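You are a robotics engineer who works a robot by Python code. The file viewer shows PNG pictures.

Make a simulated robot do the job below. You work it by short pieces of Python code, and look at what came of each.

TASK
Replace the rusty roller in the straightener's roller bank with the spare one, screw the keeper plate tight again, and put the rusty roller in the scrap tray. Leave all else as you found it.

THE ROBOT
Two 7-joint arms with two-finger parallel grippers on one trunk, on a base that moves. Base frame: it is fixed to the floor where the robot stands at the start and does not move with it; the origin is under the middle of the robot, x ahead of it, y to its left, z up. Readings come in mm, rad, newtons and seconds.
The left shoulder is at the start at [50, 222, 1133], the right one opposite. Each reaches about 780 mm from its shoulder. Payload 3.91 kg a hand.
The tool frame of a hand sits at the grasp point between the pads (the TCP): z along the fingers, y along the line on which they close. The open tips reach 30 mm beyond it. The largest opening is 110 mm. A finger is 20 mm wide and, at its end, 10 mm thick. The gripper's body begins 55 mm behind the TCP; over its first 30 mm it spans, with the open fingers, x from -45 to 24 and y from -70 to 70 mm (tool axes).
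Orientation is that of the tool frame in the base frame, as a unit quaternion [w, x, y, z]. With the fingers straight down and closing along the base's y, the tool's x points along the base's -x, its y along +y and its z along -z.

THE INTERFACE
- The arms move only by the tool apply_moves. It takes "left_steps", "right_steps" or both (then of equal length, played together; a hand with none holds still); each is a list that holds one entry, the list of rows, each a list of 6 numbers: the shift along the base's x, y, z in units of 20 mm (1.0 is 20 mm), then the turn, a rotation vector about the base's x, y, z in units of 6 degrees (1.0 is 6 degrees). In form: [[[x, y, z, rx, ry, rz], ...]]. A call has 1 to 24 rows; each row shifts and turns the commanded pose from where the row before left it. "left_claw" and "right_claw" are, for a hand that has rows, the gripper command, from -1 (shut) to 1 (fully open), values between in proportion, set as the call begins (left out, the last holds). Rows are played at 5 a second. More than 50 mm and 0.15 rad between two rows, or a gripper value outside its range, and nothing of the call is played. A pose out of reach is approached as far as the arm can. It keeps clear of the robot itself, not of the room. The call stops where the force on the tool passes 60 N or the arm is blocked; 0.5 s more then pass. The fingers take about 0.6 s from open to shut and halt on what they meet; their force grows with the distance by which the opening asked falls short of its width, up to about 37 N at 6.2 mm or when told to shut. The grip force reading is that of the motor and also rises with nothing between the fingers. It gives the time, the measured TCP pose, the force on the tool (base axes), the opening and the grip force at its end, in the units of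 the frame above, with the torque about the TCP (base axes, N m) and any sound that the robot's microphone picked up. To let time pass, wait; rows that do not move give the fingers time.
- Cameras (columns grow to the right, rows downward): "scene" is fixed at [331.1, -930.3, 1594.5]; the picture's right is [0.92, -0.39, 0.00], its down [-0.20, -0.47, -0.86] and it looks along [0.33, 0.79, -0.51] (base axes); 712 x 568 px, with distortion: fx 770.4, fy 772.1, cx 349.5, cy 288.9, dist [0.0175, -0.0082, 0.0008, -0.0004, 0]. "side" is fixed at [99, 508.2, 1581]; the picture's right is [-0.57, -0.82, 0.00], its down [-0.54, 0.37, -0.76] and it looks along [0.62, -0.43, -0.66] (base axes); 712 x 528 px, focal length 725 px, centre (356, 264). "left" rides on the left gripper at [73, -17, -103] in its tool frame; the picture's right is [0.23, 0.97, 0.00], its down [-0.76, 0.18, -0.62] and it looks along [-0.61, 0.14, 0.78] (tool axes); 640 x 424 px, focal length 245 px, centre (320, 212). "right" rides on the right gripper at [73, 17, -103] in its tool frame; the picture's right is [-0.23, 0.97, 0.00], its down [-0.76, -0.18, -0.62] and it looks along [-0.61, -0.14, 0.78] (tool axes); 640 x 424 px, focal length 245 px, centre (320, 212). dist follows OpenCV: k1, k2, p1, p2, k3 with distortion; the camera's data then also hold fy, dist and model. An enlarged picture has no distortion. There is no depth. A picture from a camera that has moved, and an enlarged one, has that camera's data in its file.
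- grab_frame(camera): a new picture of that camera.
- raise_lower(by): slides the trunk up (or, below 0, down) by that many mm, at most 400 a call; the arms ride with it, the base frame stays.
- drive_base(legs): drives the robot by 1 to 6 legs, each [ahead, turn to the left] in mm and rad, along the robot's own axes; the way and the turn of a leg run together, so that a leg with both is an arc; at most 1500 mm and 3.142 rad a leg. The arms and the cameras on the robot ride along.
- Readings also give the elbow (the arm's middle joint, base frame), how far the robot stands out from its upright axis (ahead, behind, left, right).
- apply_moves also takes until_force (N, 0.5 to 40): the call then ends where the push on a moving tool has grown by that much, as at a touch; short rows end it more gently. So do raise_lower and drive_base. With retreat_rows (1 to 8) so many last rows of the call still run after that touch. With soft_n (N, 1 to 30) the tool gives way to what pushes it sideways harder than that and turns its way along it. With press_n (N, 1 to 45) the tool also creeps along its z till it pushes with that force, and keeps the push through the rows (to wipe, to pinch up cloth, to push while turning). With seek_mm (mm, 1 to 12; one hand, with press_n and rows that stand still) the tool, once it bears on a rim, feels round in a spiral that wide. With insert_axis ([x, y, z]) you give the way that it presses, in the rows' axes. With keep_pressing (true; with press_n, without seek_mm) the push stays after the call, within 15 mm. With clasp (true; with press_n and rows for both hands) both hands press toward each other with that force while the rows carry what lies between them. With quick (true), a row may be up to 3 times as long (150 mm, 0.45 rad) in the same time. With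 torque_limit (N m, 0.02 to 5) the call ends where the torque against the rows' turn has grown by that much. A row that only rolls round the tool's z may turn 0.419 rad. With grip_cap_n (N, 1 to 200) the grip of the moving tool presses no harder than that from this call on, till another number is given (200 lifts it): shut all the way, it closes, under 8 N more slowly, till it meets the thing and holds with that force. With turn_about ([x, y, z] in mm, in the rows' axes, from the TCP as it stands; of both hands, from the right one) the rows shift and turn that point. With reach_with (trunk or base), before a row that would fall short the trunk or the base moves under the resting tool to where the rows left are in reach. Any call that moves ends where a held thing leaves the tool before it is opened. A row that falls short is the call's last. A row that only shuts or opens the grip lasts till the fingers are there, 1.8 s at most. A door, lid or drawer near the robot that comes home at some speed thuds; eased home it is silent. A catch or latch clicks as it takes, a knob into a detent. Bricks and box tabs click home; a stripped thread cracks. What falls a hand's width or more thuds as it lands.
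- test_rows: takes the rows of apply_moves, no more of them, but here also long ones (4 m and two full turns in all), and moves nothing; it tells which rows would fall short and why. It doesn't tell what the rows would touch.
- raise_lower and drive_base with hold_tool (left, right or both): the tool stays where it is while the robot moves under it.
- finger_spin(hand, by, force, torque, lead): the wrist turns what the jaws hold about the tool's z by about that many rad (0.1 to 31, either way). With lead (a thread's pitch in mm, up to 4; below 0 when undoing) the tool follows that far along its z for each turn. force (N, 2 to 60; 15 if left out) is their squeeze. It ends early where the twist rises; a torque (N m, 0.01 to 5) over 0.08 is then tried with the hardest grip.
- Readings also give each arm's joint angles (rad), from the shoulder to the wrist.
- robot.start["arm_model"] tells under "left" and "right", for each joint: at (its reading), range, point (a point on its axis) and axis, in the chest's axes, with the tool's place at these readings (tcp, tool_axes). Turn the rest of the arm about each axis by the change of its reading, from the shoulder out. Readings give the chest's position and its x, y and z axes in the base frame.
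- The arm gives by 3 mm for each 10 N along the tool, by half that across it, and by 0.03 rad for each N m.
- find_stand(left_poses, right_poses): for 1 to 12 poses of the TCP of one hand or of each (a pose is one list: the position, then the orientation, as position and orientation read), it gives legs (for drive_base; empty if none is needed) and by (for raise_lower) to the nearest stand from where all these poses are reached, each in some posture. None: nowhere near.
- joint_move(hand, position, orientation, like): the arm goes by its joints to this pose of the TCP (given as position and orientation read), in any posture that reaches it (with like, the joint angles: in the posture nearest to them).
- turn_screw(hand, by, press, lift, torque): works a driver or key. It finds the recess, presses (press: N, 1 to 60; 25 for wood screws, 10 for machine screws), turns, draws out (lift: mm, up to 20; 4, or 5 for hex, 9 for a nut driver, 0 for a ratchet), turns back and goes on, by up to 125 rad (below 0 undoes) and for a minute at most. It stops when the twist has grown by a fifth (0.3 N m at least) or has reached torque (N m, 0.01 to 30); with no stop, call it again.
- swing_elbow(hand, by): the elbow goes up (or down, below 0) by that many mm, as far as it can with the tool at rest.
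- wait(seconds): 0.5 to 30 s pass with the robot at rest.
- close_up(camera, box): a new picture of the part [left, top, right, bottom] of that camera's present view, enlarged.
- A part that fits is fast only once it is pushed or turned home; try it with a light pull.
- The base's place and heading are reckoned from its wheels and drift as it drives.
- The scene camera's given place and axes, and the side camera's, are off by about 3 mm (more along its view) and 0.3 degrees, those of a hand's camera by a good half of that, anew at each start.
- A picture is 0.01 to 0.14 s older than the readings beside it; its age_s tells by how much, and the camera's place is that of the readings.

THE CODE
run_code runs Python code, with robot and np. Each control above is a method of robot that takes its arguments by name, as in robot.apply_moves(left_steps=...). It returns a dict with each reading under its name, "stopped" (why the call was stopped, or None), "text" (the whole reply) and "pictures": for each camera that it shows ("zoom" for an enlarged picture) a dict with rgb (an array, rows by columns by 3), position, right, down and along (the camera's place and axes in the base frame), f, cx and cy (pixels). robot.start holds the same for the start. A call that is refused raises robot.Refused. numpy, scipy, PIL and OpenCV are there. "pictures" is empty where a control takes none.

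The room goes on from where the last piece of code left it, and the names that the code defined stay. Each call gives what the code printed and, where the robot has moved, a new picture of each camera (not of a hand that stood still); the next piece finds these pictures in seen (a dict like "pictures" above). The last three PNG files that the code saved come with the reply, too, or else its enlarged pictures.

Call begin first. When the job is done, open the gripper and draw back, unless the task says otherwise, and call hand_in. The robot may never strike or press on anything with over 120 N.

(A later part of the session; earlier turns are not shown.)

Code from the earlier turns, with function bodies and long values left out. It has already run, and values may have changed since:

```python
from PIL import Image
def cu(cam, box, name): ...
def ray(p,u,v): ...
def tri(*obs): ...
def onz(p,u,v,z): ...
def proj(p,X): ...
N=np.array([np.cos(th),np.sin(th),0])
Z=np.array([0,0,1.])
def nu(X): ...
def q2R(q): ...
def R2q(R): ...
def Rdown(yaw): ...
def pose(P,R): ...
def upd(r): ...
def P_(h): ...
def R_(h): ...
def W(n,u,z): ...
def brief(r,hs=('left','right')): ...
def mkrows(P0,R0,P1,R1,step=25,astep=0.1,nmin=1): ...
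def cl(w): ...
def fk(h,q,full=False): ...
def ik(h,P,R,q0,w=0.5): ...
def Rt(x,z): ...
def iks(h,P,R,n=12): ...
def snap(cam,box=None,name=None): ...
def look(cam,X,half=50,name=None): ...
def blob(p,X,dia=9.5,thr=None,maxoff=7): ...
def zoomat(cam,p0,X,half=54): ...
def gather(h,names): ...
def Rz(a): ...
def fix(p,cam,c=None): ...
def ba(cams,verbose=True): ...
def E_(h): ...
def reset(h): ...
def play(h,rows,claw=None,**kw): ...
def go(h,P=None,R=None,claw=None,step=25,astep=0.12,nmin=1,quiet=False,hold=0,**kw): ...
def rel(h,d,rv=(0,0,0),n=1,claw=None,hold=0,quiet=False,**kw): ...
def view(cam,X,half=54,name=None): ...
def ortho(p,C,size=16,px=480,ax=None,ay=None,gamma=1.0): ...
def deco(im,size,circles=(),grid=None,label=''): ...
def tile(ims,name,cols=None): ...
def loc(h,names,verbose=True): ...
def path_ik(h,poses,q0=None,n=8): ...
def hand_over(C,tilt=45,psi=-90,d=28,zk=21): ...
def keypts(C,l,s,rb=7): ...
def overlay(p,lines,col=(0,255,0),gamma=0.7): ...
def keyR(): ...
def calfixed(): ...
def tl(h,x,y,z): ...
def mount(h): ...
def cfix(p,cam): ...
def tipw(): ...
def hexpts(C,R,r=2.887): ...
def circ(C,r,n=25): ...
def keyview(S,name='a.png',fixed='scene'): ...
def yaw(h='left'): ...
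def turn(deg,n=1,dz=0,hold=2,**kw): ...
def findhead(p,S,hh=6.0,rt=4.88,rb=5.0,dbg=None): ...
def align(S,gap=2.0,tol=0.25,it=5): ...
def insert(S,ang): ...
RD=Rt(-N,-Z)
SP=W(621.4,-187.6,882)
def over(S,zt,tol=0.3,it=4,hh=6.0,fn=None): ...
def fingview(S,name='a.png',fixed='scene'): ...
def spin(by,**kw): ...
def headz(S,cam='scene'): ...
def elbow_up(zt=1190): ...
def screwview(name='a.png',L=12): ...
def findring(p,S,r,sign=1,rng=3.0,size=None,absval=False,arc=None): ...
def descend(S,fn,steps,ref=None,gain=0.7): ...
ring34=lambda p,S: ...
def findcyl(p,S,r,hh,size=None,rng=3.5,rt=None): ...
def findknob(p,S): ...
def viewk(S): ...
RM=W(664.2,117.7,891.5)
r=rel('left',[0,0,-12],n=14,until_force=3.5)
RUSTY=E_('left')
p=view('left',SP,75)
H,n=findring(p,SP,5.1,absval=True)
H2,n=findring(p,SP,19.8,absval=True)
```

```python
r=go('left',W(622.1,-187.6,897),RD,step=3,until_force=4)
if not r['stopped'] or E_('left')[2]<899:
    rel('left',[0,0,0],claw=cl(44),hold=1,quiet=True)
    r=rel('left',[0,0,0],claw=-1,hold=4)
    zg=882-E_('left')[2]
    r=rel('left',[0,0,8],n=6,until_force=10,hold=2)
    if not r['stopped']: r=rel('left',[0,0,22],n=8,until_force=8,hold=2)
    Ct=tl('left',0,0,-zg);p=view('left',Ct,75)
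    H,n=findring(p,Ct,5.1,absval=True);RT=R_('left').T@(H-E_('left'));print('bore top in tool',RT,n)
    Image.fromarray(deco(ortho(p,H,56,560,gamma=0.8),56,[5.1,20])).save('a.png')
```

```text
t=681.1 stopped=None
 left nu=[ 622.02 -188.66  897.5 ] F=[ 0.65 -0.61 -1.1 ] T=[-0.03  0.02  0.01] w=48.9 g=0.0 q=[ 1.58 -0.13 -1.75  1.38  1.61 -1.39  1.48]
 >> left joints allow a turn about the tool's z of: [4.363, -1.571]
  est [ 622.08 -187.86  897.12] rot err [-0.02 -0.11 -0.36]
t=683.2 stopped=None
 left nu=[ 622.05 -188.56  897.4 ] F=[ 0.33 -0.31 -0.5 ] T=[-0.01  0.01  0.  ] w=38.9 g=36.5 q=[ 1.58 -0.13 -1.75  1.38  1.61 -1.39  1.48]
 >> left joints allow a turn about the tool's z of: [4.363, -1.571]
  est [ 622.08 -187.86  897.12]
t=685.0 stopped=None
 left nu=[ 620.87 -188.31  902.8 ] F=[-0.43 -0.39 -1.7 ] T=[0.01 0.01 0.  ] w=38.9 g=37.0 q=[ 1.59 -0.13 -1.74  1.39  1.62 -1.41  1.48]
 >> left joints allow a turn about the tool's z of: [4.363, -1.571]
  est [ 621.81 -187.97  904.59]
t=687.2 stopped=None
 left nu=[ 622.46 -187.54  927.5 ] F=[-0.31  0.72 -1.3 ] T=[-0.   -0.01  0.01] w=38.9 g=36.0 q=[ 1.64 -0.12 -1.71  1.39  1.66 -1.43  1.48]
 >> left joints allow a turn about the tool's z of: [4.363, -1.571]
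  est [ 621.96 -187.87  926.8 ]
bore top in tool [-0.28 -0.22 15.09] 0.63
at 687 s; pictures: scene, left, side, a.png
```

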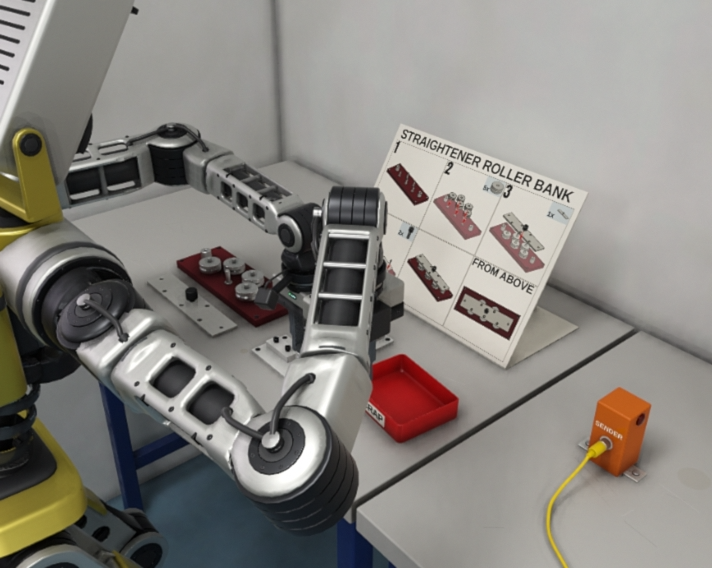

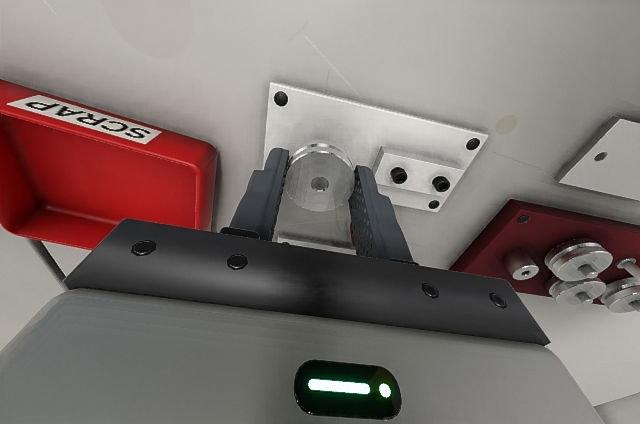

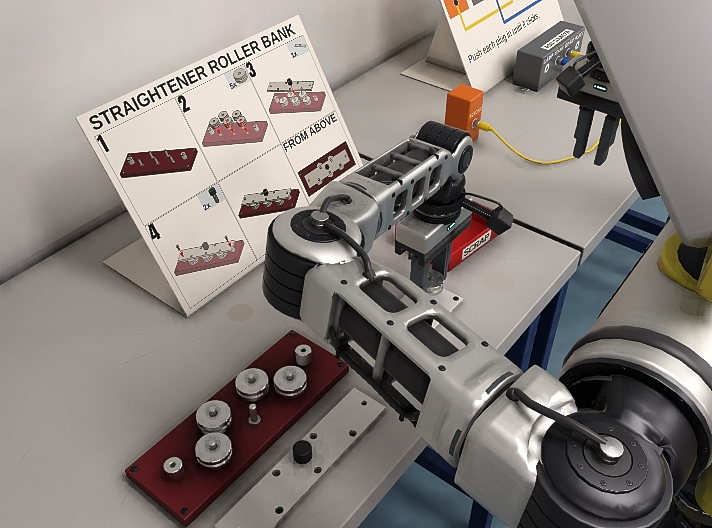

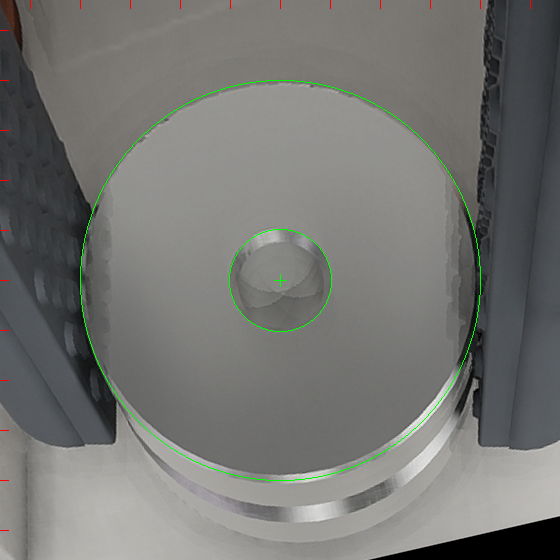

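```python
go('left',W(622,-187.8,946),RD,quiet=True,step=8)
go('left',W(664.5,117.8,946),RD,quiet=True,step=12)
go('left',W(664.5,117.8,939),RD,quiet=True,step=2)
def pinmid():
    out=[]
    for du in(-64,64):
        X=W(664.4,117.7+du,892.5);p=view('left',X,70);H,n=findring(p,X,19.9,absval=True,rng=2.4);out.append(H);print('   ',nu(H),n)
    return (out[0]+out[1])/2
M=pinmid();print(nu(M),nu(E_('left')+R_('left')@RT))
X=W(664.4,117.7,902.5);q=view('scene',X,40);v=(q['position']-X)*[1,1,0];v/=np.linalg.norm(v)
q2=view('side',X,40);v2=(q2['position']-X)*[1,1,0];v2/=np.linalg.norm(v2)
tile([deco(ortho(q,X,56,560,ax=np.cross(Z,v),ay=-Z,gamma=0.8),56),deco(ortho(q2,X,56,560,ax=np.cross(Z,v2),ay=-Z,gamma=0.8),56)],'a.png')
```

```text
[664.16  52.62 892.5 ] 0.84
    [664.56 182.14 892.5 ] 0.75
[664.36 117.38 892.5 ] [665.34 117.12 924.  ]
at 695 s; pictures: scene, left, side, a.png
```

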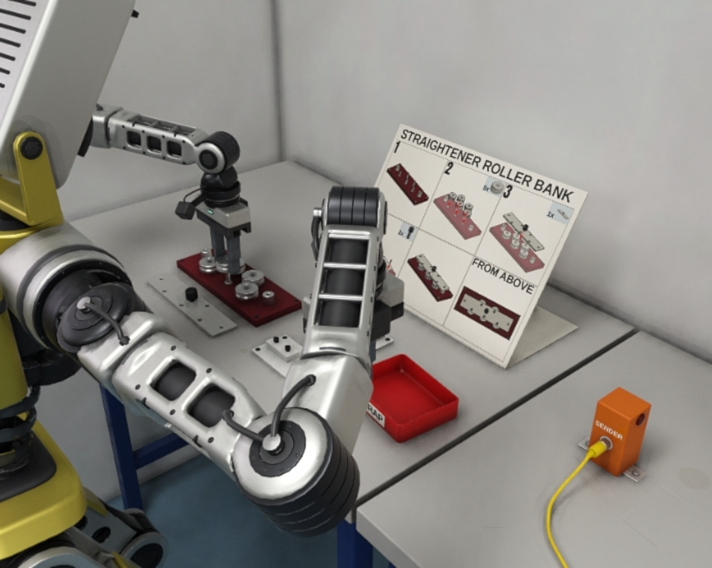

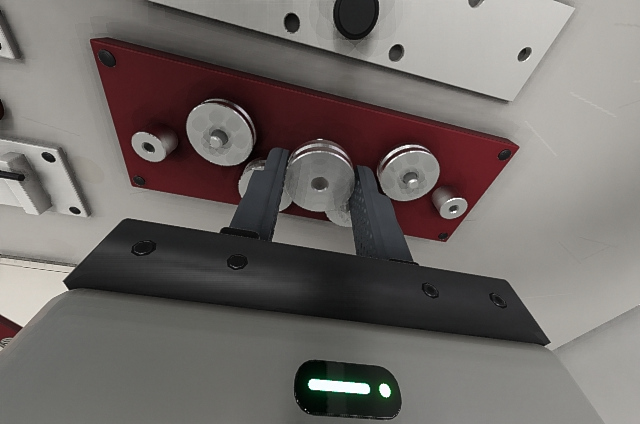

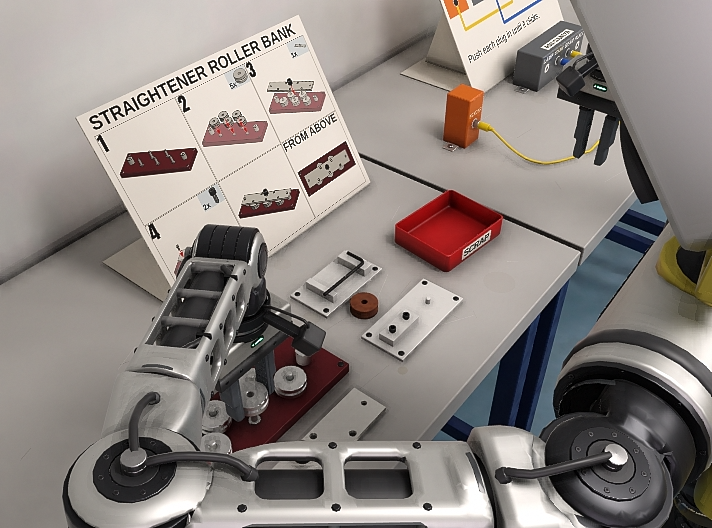

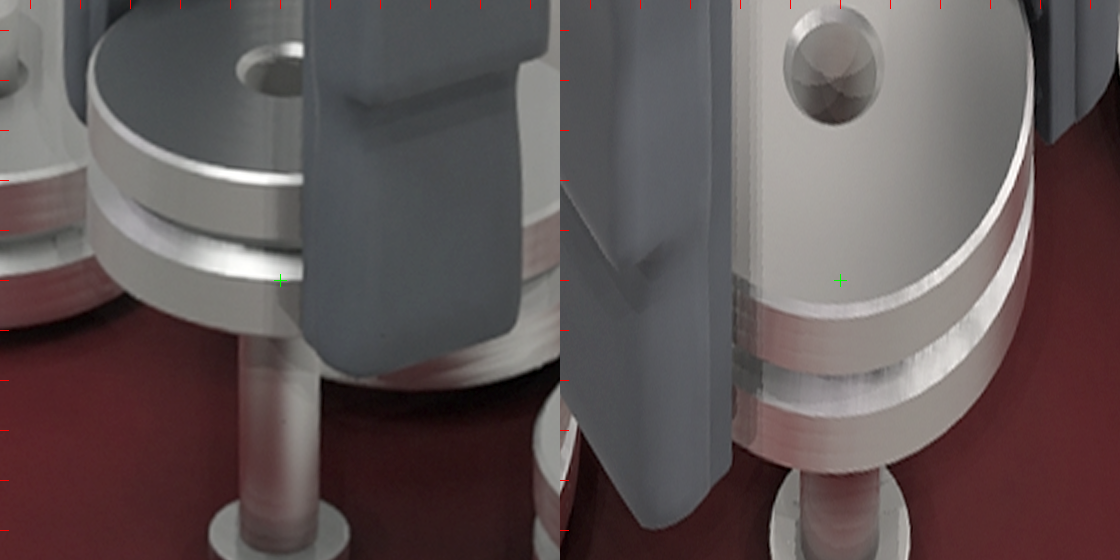

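```python
r=rel('left',W(-0.8,0.2,-3),n=3,until_force=4,hold=1,quiet=True)
r=rel('left',W(0,0,-12),n=12,until_force=4,hold=2)
if not r['stopped']:
    r=rel('left',W(0,0,-19),n=19,until_force=4)
p=view('left',RM,75,'a.png')
```

```text
t=699.4 stopped=None
 left nu=[664.52 118.16 923.  ] F=[-0.5  -0.27 -2.5 ] T=[-0.05  0.    0.  ] w=38.9 g=37.1 q=[ 1.68  0.81 -1.77  1.86  1.61 -1.44  1.03]
 >> left joints allow a turn about the tool's z of: [4.014, -1.92]
  est [664.09 117.72 923.91]
t=703.5 stopped=stopped in row 18 (left hand): the force on the tool changed by as much as was asked; the commanded pose now lies on the row's line, as far along as the tool got
 left nu=[665.21 117.33 908.3 ] F=[ 0.83 -1.4   0.  ] T=[-0.02 -0.01  0.  ] w=38.9 g=36.7 q=[ 1.65  0.81 -1.78  1.86  1.58 -1.41  1.03]
 >> left joints allow a turn about the tool's z of: [4.014, -1.92]
 >> stopped in row 18 (left hand): the force on the tool changed by as much as was asked; the commanded pose now lies on the row's line, as far along as the tool got
  est [665.21 117.33 908.3 ]
at 704 s; pictures: scene, left, side, a.png
```

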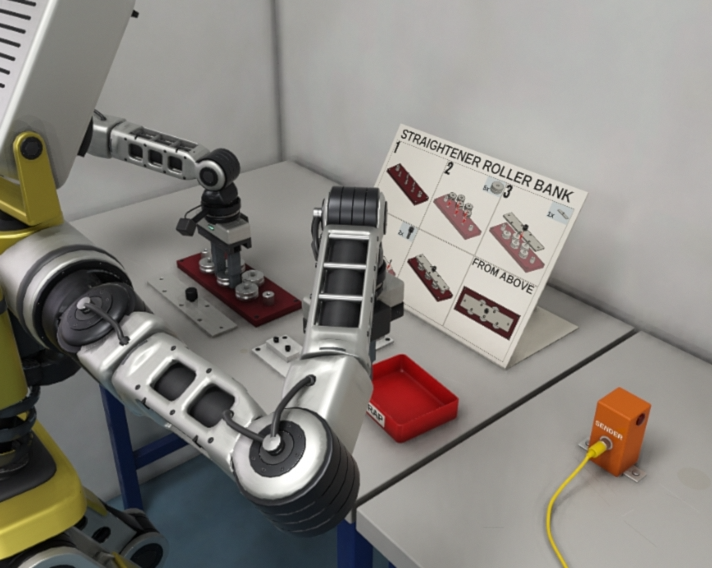

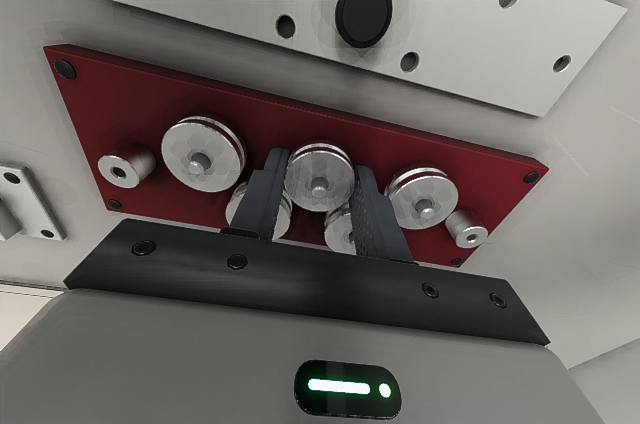

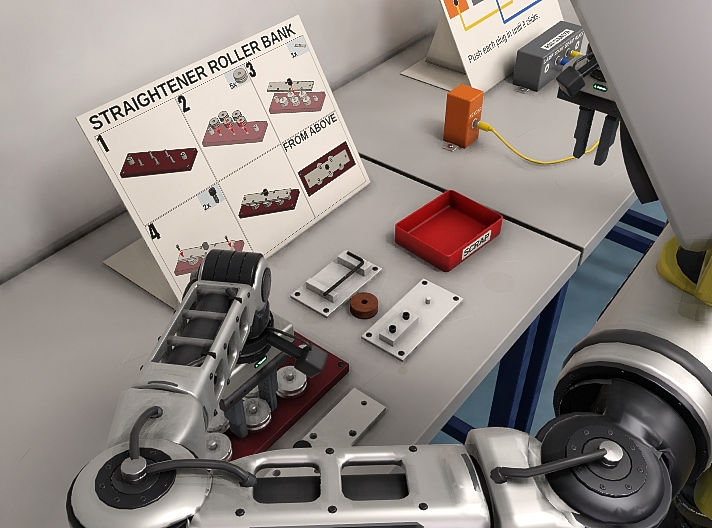

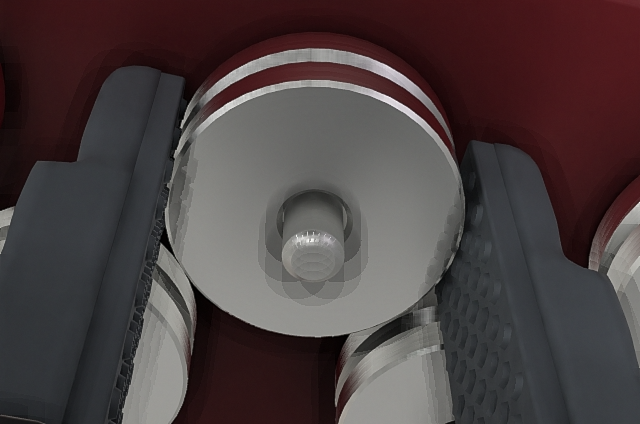

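```python
rel('left',[0,0,0],claw=cl(48),hold=3,quiet=True)
rel('left',[0,0,36],n=9,quiet=True,until_force=4)
sv=view('scene',W(681,117,890),75,'b.png')
KN2=W(587.7,118,888.5)
go('left',W(587.7,118,945),RD,quiet=True,claw=cl(44))
go('left',W(587.7,118,928),RD,quiet=True,step=6)
p=view('left',KN2,70);H,n=findknob(p,KN2);print('knob',nu(H),n)
HL={'L':(-22.3,64),'M':(-22.3,0),'R':(-22.3,-64),'sL':(-5,108),'sR':(-5,-108)}
ims=[];hs={}
for k,(a,b) in HL.items():
    X=W(587.7+a,118+b,866);p=view('left',X);rr=4.85 if len(k)==1 else 3.7
    hs[k],n=findring(p,X,rr,absval=True);print(k,nu(hs[k]),n);ims.append(deco(ortho(p,hs[k],16,240),16,[rr],label=k))
tile(ims,'a.png')
```

```text
knob [588.28 117.37 888.5 ] 643
L [565.84 181.88 866.  ] 0.81
M [566.12 117.24 866.  ] 0.77
R [566.12  52.56 866.  ] 0.63
sL [582.7  225.84 866.  ] 0.94
sR [583.02   8.64 866.  ] 0.92
at 709 s; pictures: scene, left, side, b.png, a.png
```

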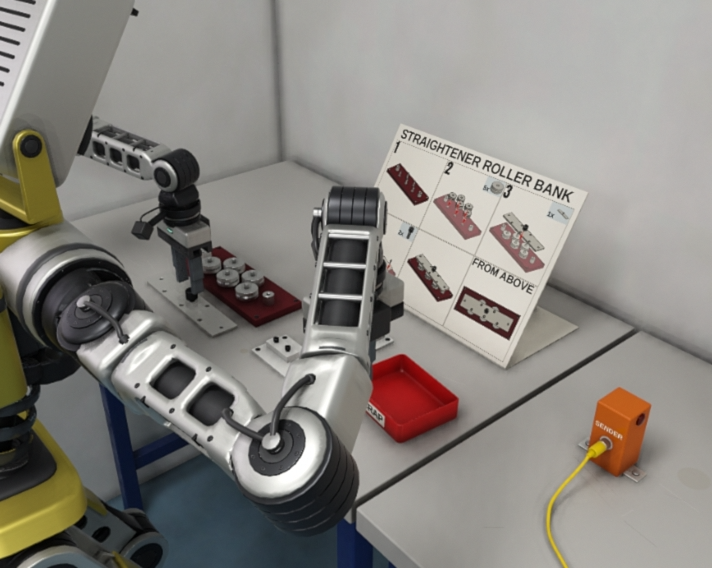

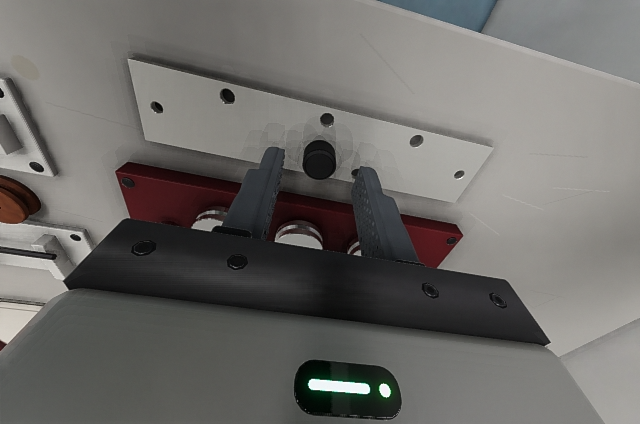

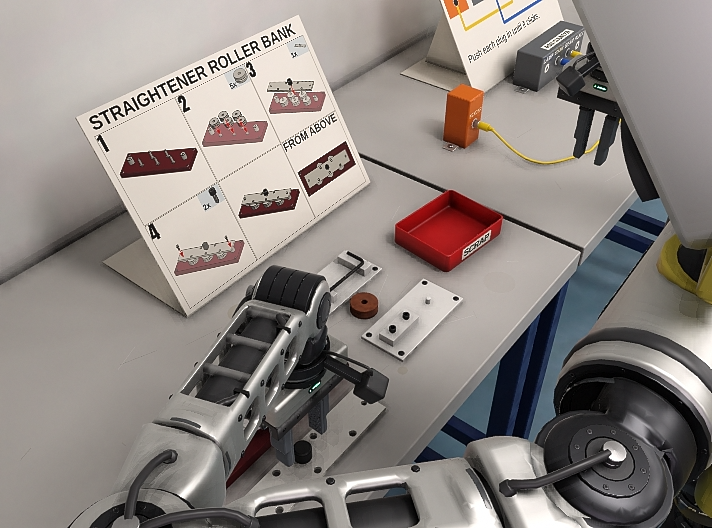

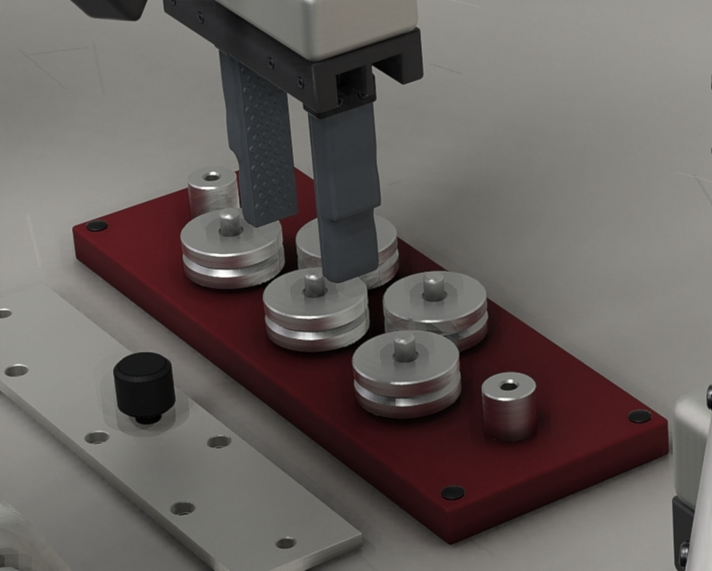

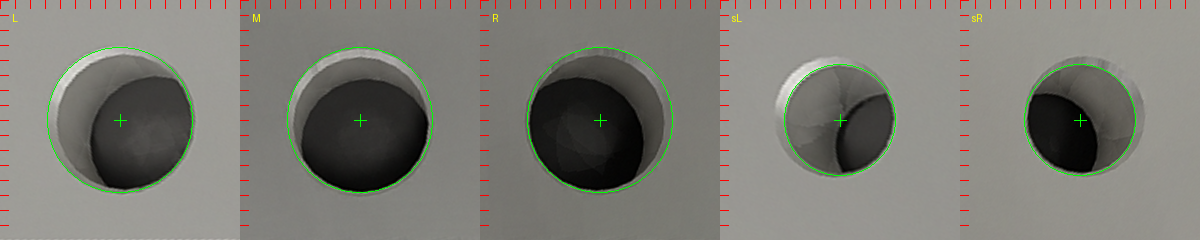

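```python
r=go('left',W(587.8,117.3,898.5),RD,step=3,until_force=4)
rel('left',[0,0,0],claw=cl(26),hold=2,quiet=True)
r=rel('left',[0,0,0],claw=-1,hold=4)
ZG=E_('left')[2]-866
def holes_in_tool():
    out={};ims=[]
    for k,(a,b) in HL.items():
        X=tl('left',-a,b,ZG);p=view('left',X);rr=4.85 if len(k)==1 else 3.7
        H,n=findring(p,X,rr,absval=True);out[k]=R_('left').T@(H-E_('left'));print(k,out[k],n)
    return out
h0=holes_in_tool()
r=rel('left',[0,0,4],n=4,hold=2)
r=upd(robot.wait(seconds=4));brief(r,('left',))
h1=holes_in_tool()
```

```text
t=711.5 stopped=None
 left nu=[588.79 118.73 899.9 ] F=[ 0.01 -0.32  0.1 ] T=[ 0.01 -0.   -0.02] w=44.2 g=0.1 q=[ 1.62  0.94 -1.8   2.17  1.49 -1.4   1.22]
 >> left joints allow a turn about the tool's z of: [4.189, -1.745]
  est [588.04 117.64 898.84] rot err [ 0.11 -0.02 -0.14]
t=713.9 stopped=None
 left nu=[588.76 118.63 899.8 ] F=[-0.13  0.25  0.  ] T=[ 0.01 -0.02  0.02] w=20.6 g=36.9 q=[ 1.62  0.94 -1.8   2.17  1.49 -1.4   1.22]
 >> left joints allow a turn about the tool's z of: [4.189, -1.745]
  est [588.04 117.64 898.84]
L [23.99 63.82 32.88] 0.81
M [23.46 -0.2  32.84] 0.75
R [ 23.14 -64.32  32.83] 0.63
sL [  7.48 107.43  32.83] 0.92
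sR [   6.2  -107.84   32.84] 0.84
t=715.2 stopped=None
 left nu=[589.9 118.6 902.1] F=[ 0.36 -0.53 -1.5 ] T=[0.03 0.01 0.  ] w=20.6 g=36.9 q=[ 1.62  0.94 -1.79  2.17  1.5  -1.41  1.22]
 >> left joints allow a turn about the tool's z of: [4.189, -1.745]
  est [588.43 117.77 902.73]
t=719.2 stopped=None
 left nu=[589.9 118.6 902.1] F=[-0.4 -0.3 -2.3] T=[ 0.   -0.03 -0.01] w=20.6 g=36.6 q=[ 1.62  0.94 -1.79  2.17  1.5  -1.41  1.22]
L [24.47 63.44 32.68] 0.81
M [23.9  -0.36 32.83] 0.78
R [ 23.58 -64.4   32.83] 0.6
sL [  7.96 107.03  32.83] 0.88
sR [   6.6  -108.32   32.83] 0.62
at 719 s; pictures: scene, left, side, 925_zoom.png, 927_zoom.png, 929_zoom.png
```

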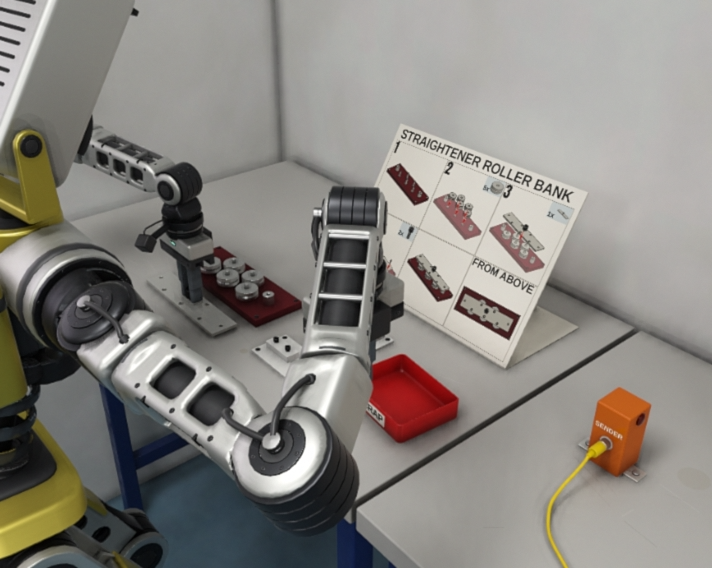

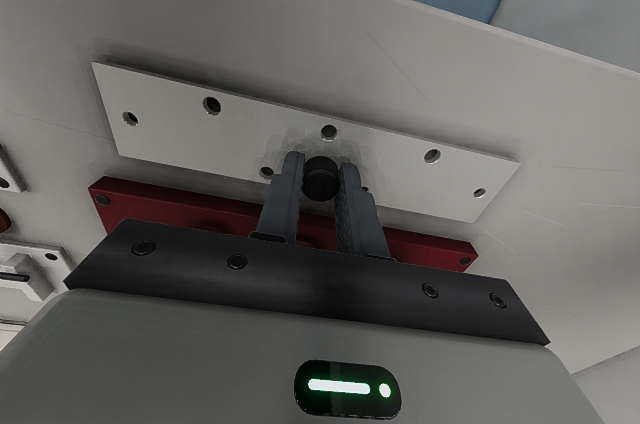

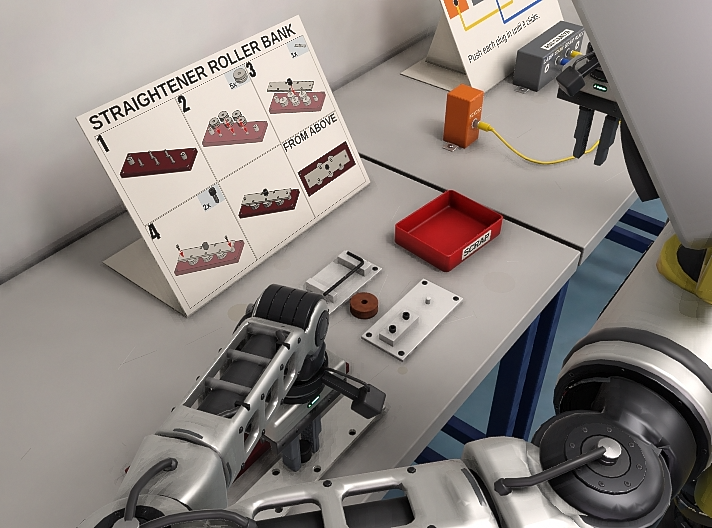

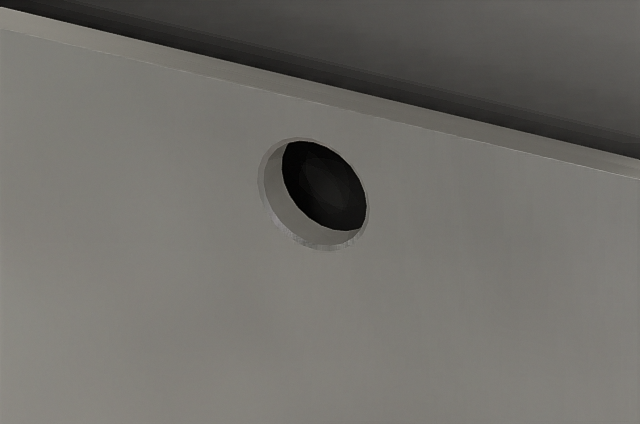

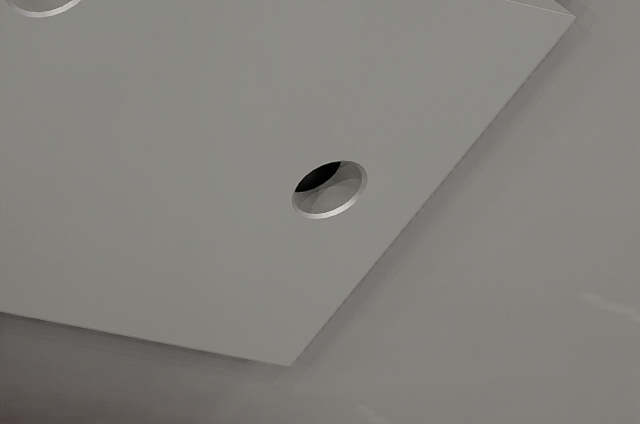

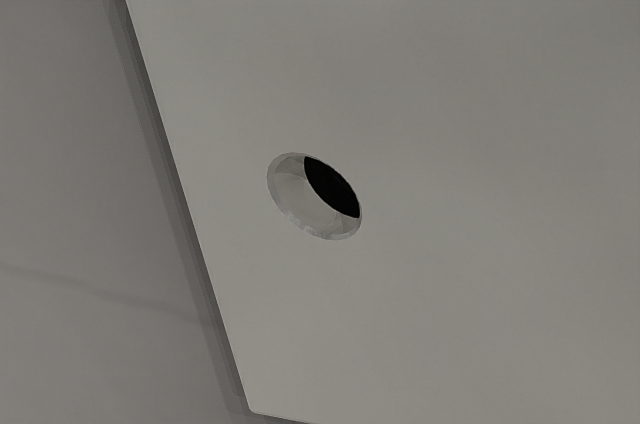

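```python
RP=Rz(-0.4)@RD
go('left',W(588.4,117.8,948),RP,quiet=True,step=5)
go('left',W(688.2,117.9,948),RP,quiet=True,step=6)
go('left',W(688.2,117.9,944),RP,step=2,until_force=3)
h2=holes_in_tool()
def platecheck(h):
    res=[];ims=[]
    for k,du in(('L',64),('M',0),('R',-64)):
        X=W(664.4,117.6+du,892.8);p=view('left',X,70);H,n=findring(p,X,19.9,absval=True,rng=2.4)
        hw=E_('left')+R_('left')@h[k];res.append(H-hw);print(k,'roller',nu(H),n,'hole',nu(hw),'err',nu(H-hw)[:2])
        ims.append(deco(ortho(p,H,50,400),50,[19.9],label=k))
    tile(ims,'a.png');return res
res=platecheck(h2)
sv=view('scene',W(681,117,900),75,'b.png')
```

```text
t=726.1 stopped=None
 left nu=[687.56 118.77 946.5 ] F=[ 0.55 -0.27 -1.9 ] T=[-0.02 -0.02  0.02] w=20.6 g=37.1 q=[ 1.7   0.77 -1.73  1.76  1.65 -1.48  0.95]
 >> left joints allow a turn about the tool's z of: [3.84, -2.094]
  est [688.03 118.13 944.66] rot err [ 0.    0.   -0.19]
L [24.17 63.5  32.95] 0.78
M [23.82 -0.46 32.84] 0.79
R [ 23.61 -64.53  32.84] 0.66
sL [  7.67 106.89  32.84] 0.91
sR [   6.76 -108.06   32.84] 0.9
L roller [663.68 181.16 892.8 ] 0.46 hole [664.59 181.79 911.82] err [-0.91 -0.63]
M roller [663.76 117.08 892.8 ] 0.45 hole [664.28 117.84 911.93] err [-0.52 -0.76]
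R roller [664.04  52.52 892.8 ] 0.42 hole [663.83  53.76 911.93] err [ 0.21 -1.24]
at 726 s; pictures: scene, left, side, a.png, b.png
```

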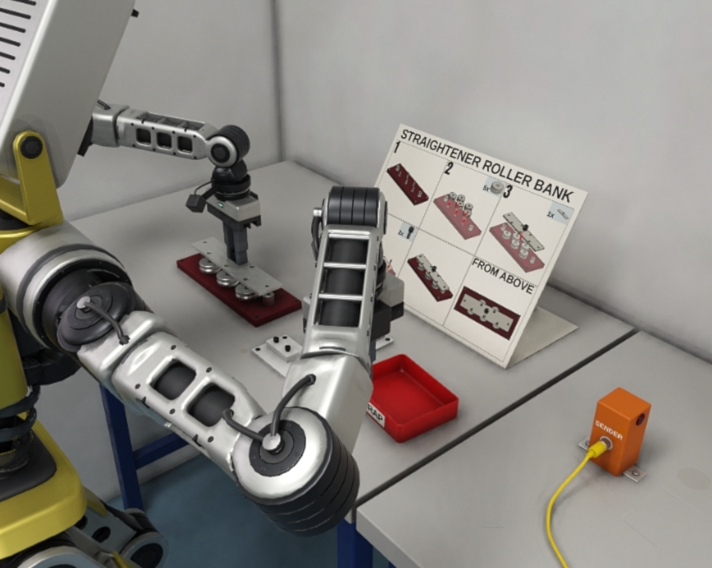

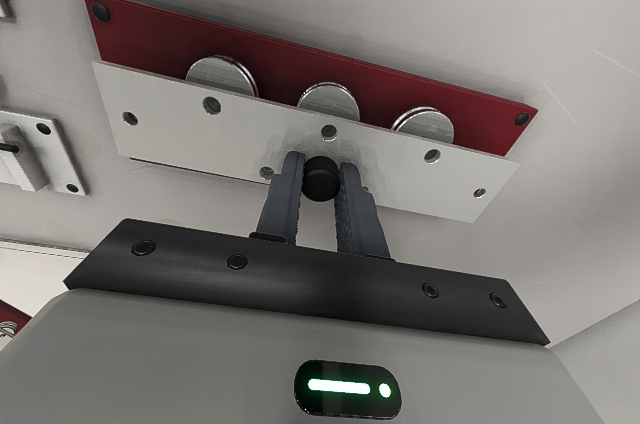

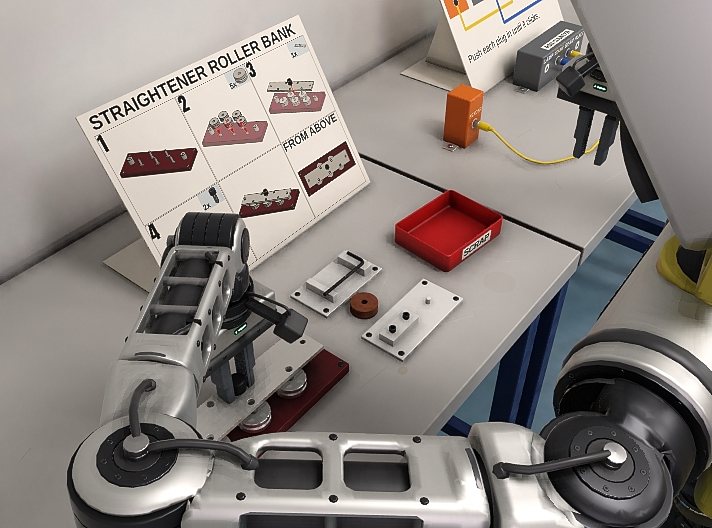

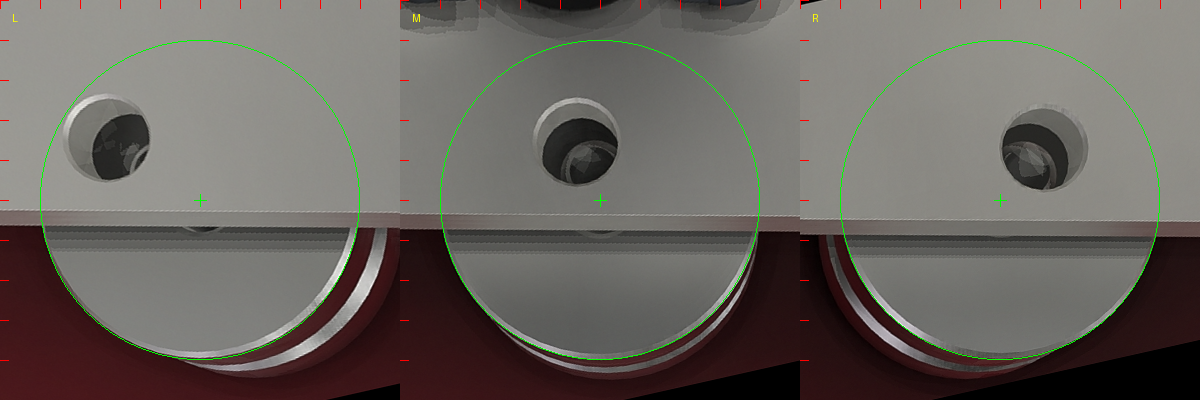

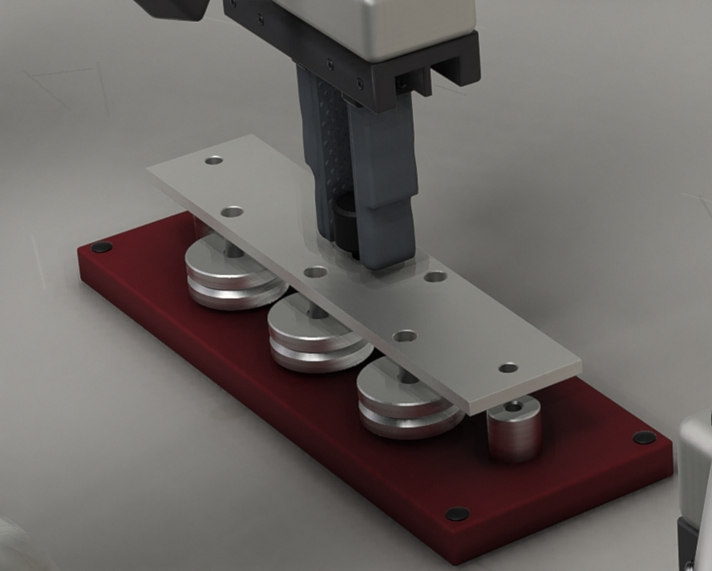

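```python
r=rel('left',W(-0.45,-0.7,-1.5),rv=np.radians([0,0,0.45]),n=2,hold=1,until_force=3,quiet=True)
res=platecheck(h2)
e=np.mean(res,0);e[2]=0;a=-(res[0]-res[2])@N/128
print(nu(e),np.degrees(a))
if np.linalg.norm(e)<1.0 and abs(np.degrees(a))<0.5:
    r=rel('left',e*0.5-2*Z,rv=[0,0,a*0.5],n=2,until_force=4,quiet=True)
    r=rel('left',W(0,0,-11),n=16,until_force=5)
    r=upd(robot.wait(seconds=0.5));brief(r,('left',))
sv=view('scene',W(681,117,900),75,'b.png')
```

```text
L roller [664.08 182.12 892.8 ] 0.43 hole [663.71 181.   909.89] err [0.37 1.12]
M roller [663.92 117.64 892.8 ] 0.44 hole [663.91 117.04 910.13] err [0.01 0.6 ]
R roller [664.48  52.84 892.8 ] 0.42 hole [663.96  52.96 910.25] err [ 0.52 -0.12]
[0.3  0.53 0.  ] 0.0679820772123952
t=731.0 stopped=stopped in row 14 (left hand): the force on the tool changed by as much as was asked; the commanded pose now lies on the row's line, as far along as the tool got
 left nu=[687.51 118.26 934.2 ] F=[-0.52  0.36  0.  ] T=[ 0.02 -0.01  0.03] w=20.6 g=36.7 q=[ 1.67  0.77 -1.74  1.76  1.63 -1.46  0.96]
 >> left joints allow a turn about the tool's z of: [3.84, -1.92]
 >> stopped in row 14 (left hand): the force on the tool changed by as much as was asked; the commanded pose now lies on the row's line, as far along as the tool got
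  est [687.51 118.26 934.2 ]
t=731.5 stopped=None
 left nu=[687.51 118.26 934.2 ] F=[0.03 0.1  0.1 ] T=[ 0.   -0.02  0.01] w=20.6 g=37.7 q=[ 1.67  0.77 -1.74  1.76  1.63 -1.46  0.96]
at 731 s; pictures: scene, left, side, a.png, b.png
```

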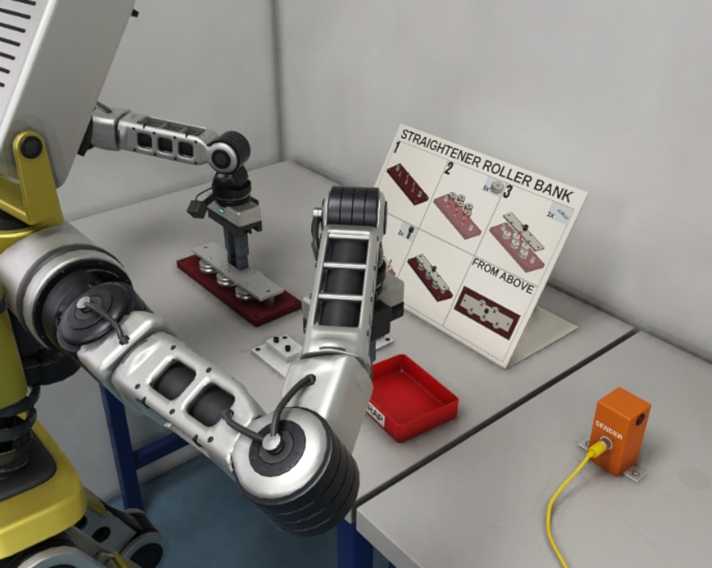

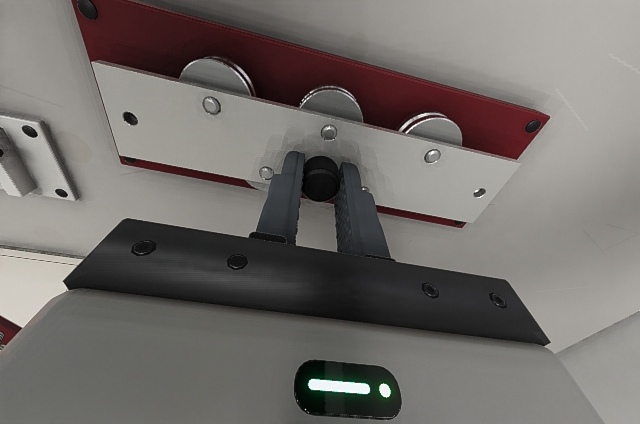

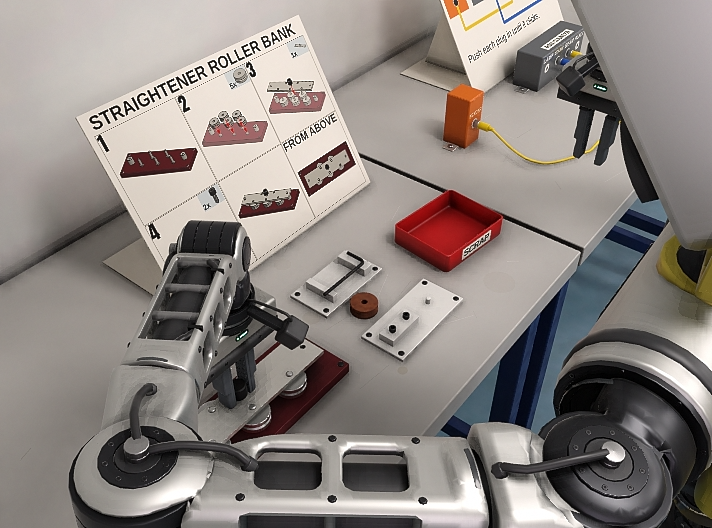

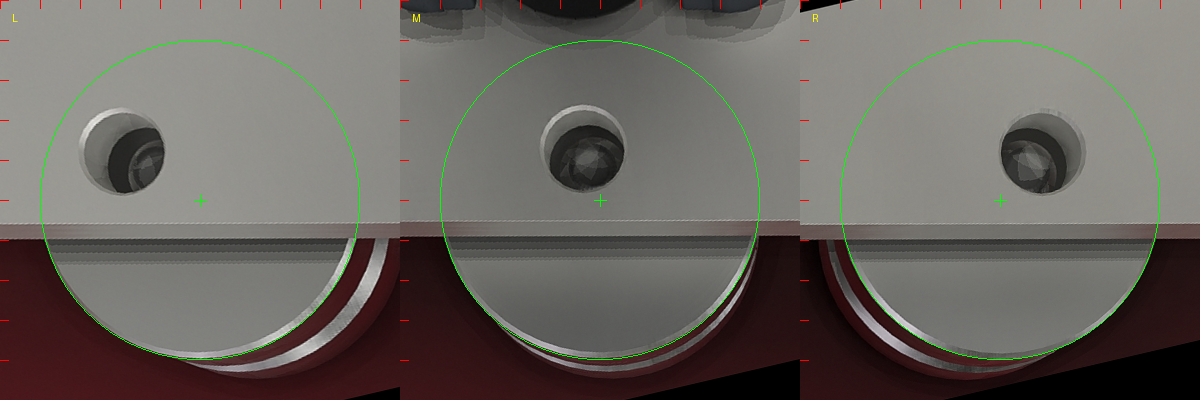

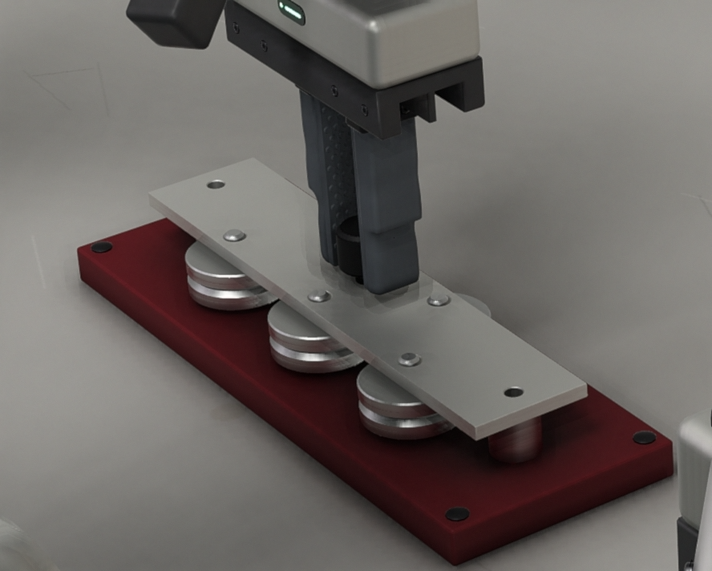

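```python
rel('left',[0,0,0],claw=cl(28),hold=3,quiet=True)
rel('left',[0,0,0],claw=cl(44),hold=1,quiet=True)
rel('left',[0,0,35],n=7,quiet=True)
HR=W(681.5,9.5,900);HLh=W(681.3,225.5,900);ims=[]
for X in(HLh,HR):
    go('left',X+W(66,16,68),RD,quiet=True)
    p=view('left',X);H,n=findring(p,X,3.7,absval=True);print(nu(H),n,nu(p['position']))
    ims.append(deco(ortho(p,X,16,480,gamma=0.7),16,[3,4]))
tile(ims,'a.png')
sv=snap('scene',[165,225,315,345],'b.png')
```

```text
[680.9  225.06 900.  ] 0.98 [ 674.3   226.3  1071.61]
[681.1   9.1 900. ] 0.96 [ 676.04    9.09 1071.18]
at 739 s; pictures: scene, left, side, a.png, b.png
```

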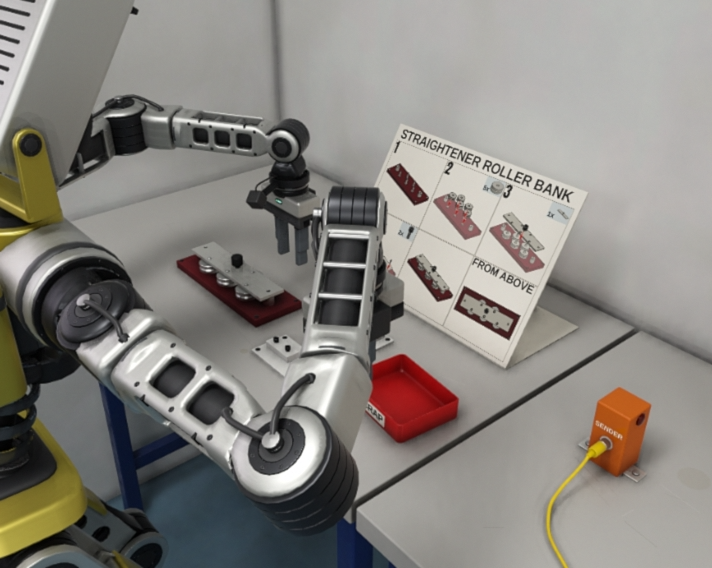

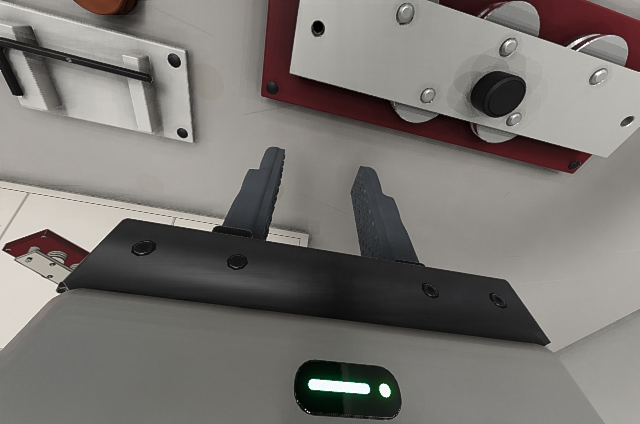

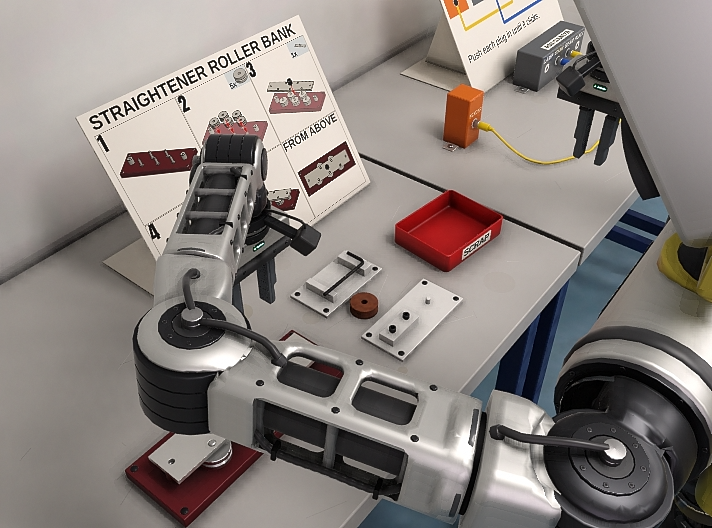

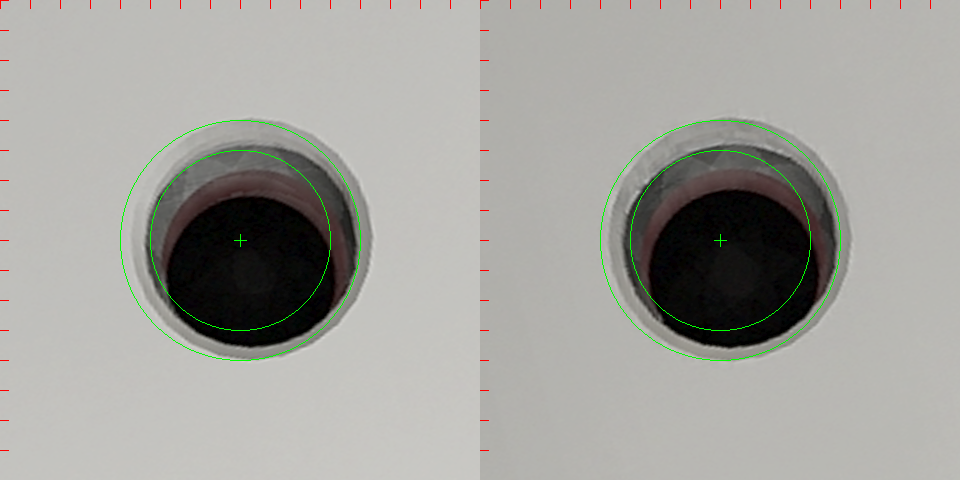

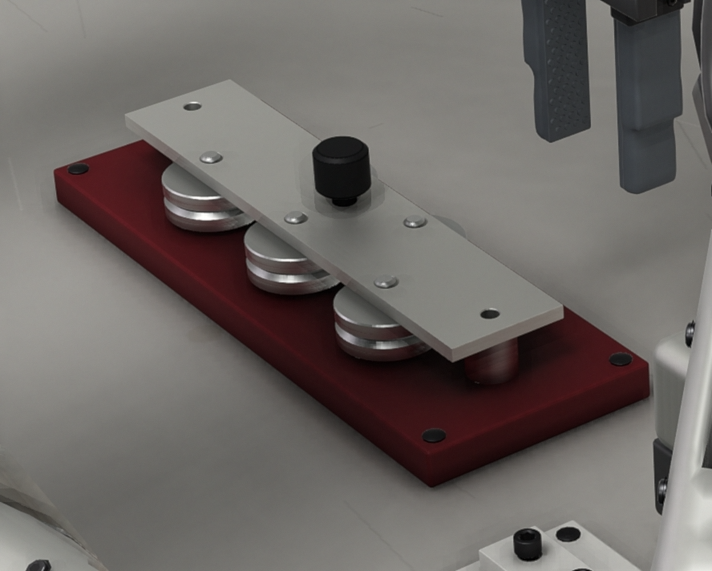

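```python
def fetch(PK):
    S=PK*[1,1,0]+885.5*Z
    go('left',S+85*Z,RD,quiet=True,claw=cl(22))
    elbow_up(1200)
    go('left',S+42*Z,RD,quiet=True,step=8)
    H,p=descend(S,findhead,[4,4,4,3,0],gain=0.6)
    e=H-tl('left',0,0,30);e[2]=909.8-E_('left')[2];e[:2]*=0.5
    rel('left',e,n=2,hold=1,quiet=True,until_force=4)
    p=view('left',S);H,n=findhead(p,S);print('final',R_('left').T@(H-E_('left')),n)
    rel('left',[0,0,0],claw=cl(14),hold=1,quiet=True)
    r=rel('left',[0,0,0],claw=-1,hold=5,grip_cap_n=22)
    r=rel('left',[0,0,16],n=10,until_force=5)
    return screwview()
go('left',W(690,-20,990),RD,quiet=True)
p,q,q2=fetch(W(621.4,-101.7,0))
```

```text
elbow [ 578.56  182.45 1180.4 ] [1.735, 0.166, -1.656, 1.686, 1.719, -1.494, 1.491]
  z 927.5 found [ 621.66 -101.35  885.5 ] 213 err [-0.29  0.32]
  z 923.9 found [ 621.31 -101.54  885.5 ] 216 err [-0.59 -0.26]
  z 920.0 found [ 621.05 -101.32  885.5 ] 208 err [-0.59 -0.1 ]
  z 916.2 found [ 620.79 -101.25  885.5 ] 206 err [-0.5   0.04]
  z 913.1 found [ 620.78 -101.31  885.5 ] 201 err [-0.39  0.05]
final [-1.17  0.15 24.22] 214
t=749.9 stopped=None
 left nu=[ 620.69 -101.51  909.3 ] F=[-0.03 -0.1   0.6 ] T=[-0.03 -0.02 -0.01] w=8.7 g=24.2 q=[ 1.62  0.17 -1.74  1.69  1.6  -1.41  1.5 ]
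 >> left joints allow a turn about the tool's z of: [4.363, -1.571]
  est [ 620.66 -101.43  909.72]
t=752.4 stopped=None
 left nu=[ 620.48 -102.91  927.2 ] F=[ 0.34  1.15 -0.3 ] T=[0.   0.01 0.  ] w=8.7 g=24.1 q=[ 1.67  0.16 -1.74  1.69  1.66 -1.41  1.5 ]
 >> left joints allow a turn about the tool's z of: [4.363, -2.094]
  est [ 620.63 -101.67  925.96]
at 752 s; pictures: scene, left, side, a.png
```

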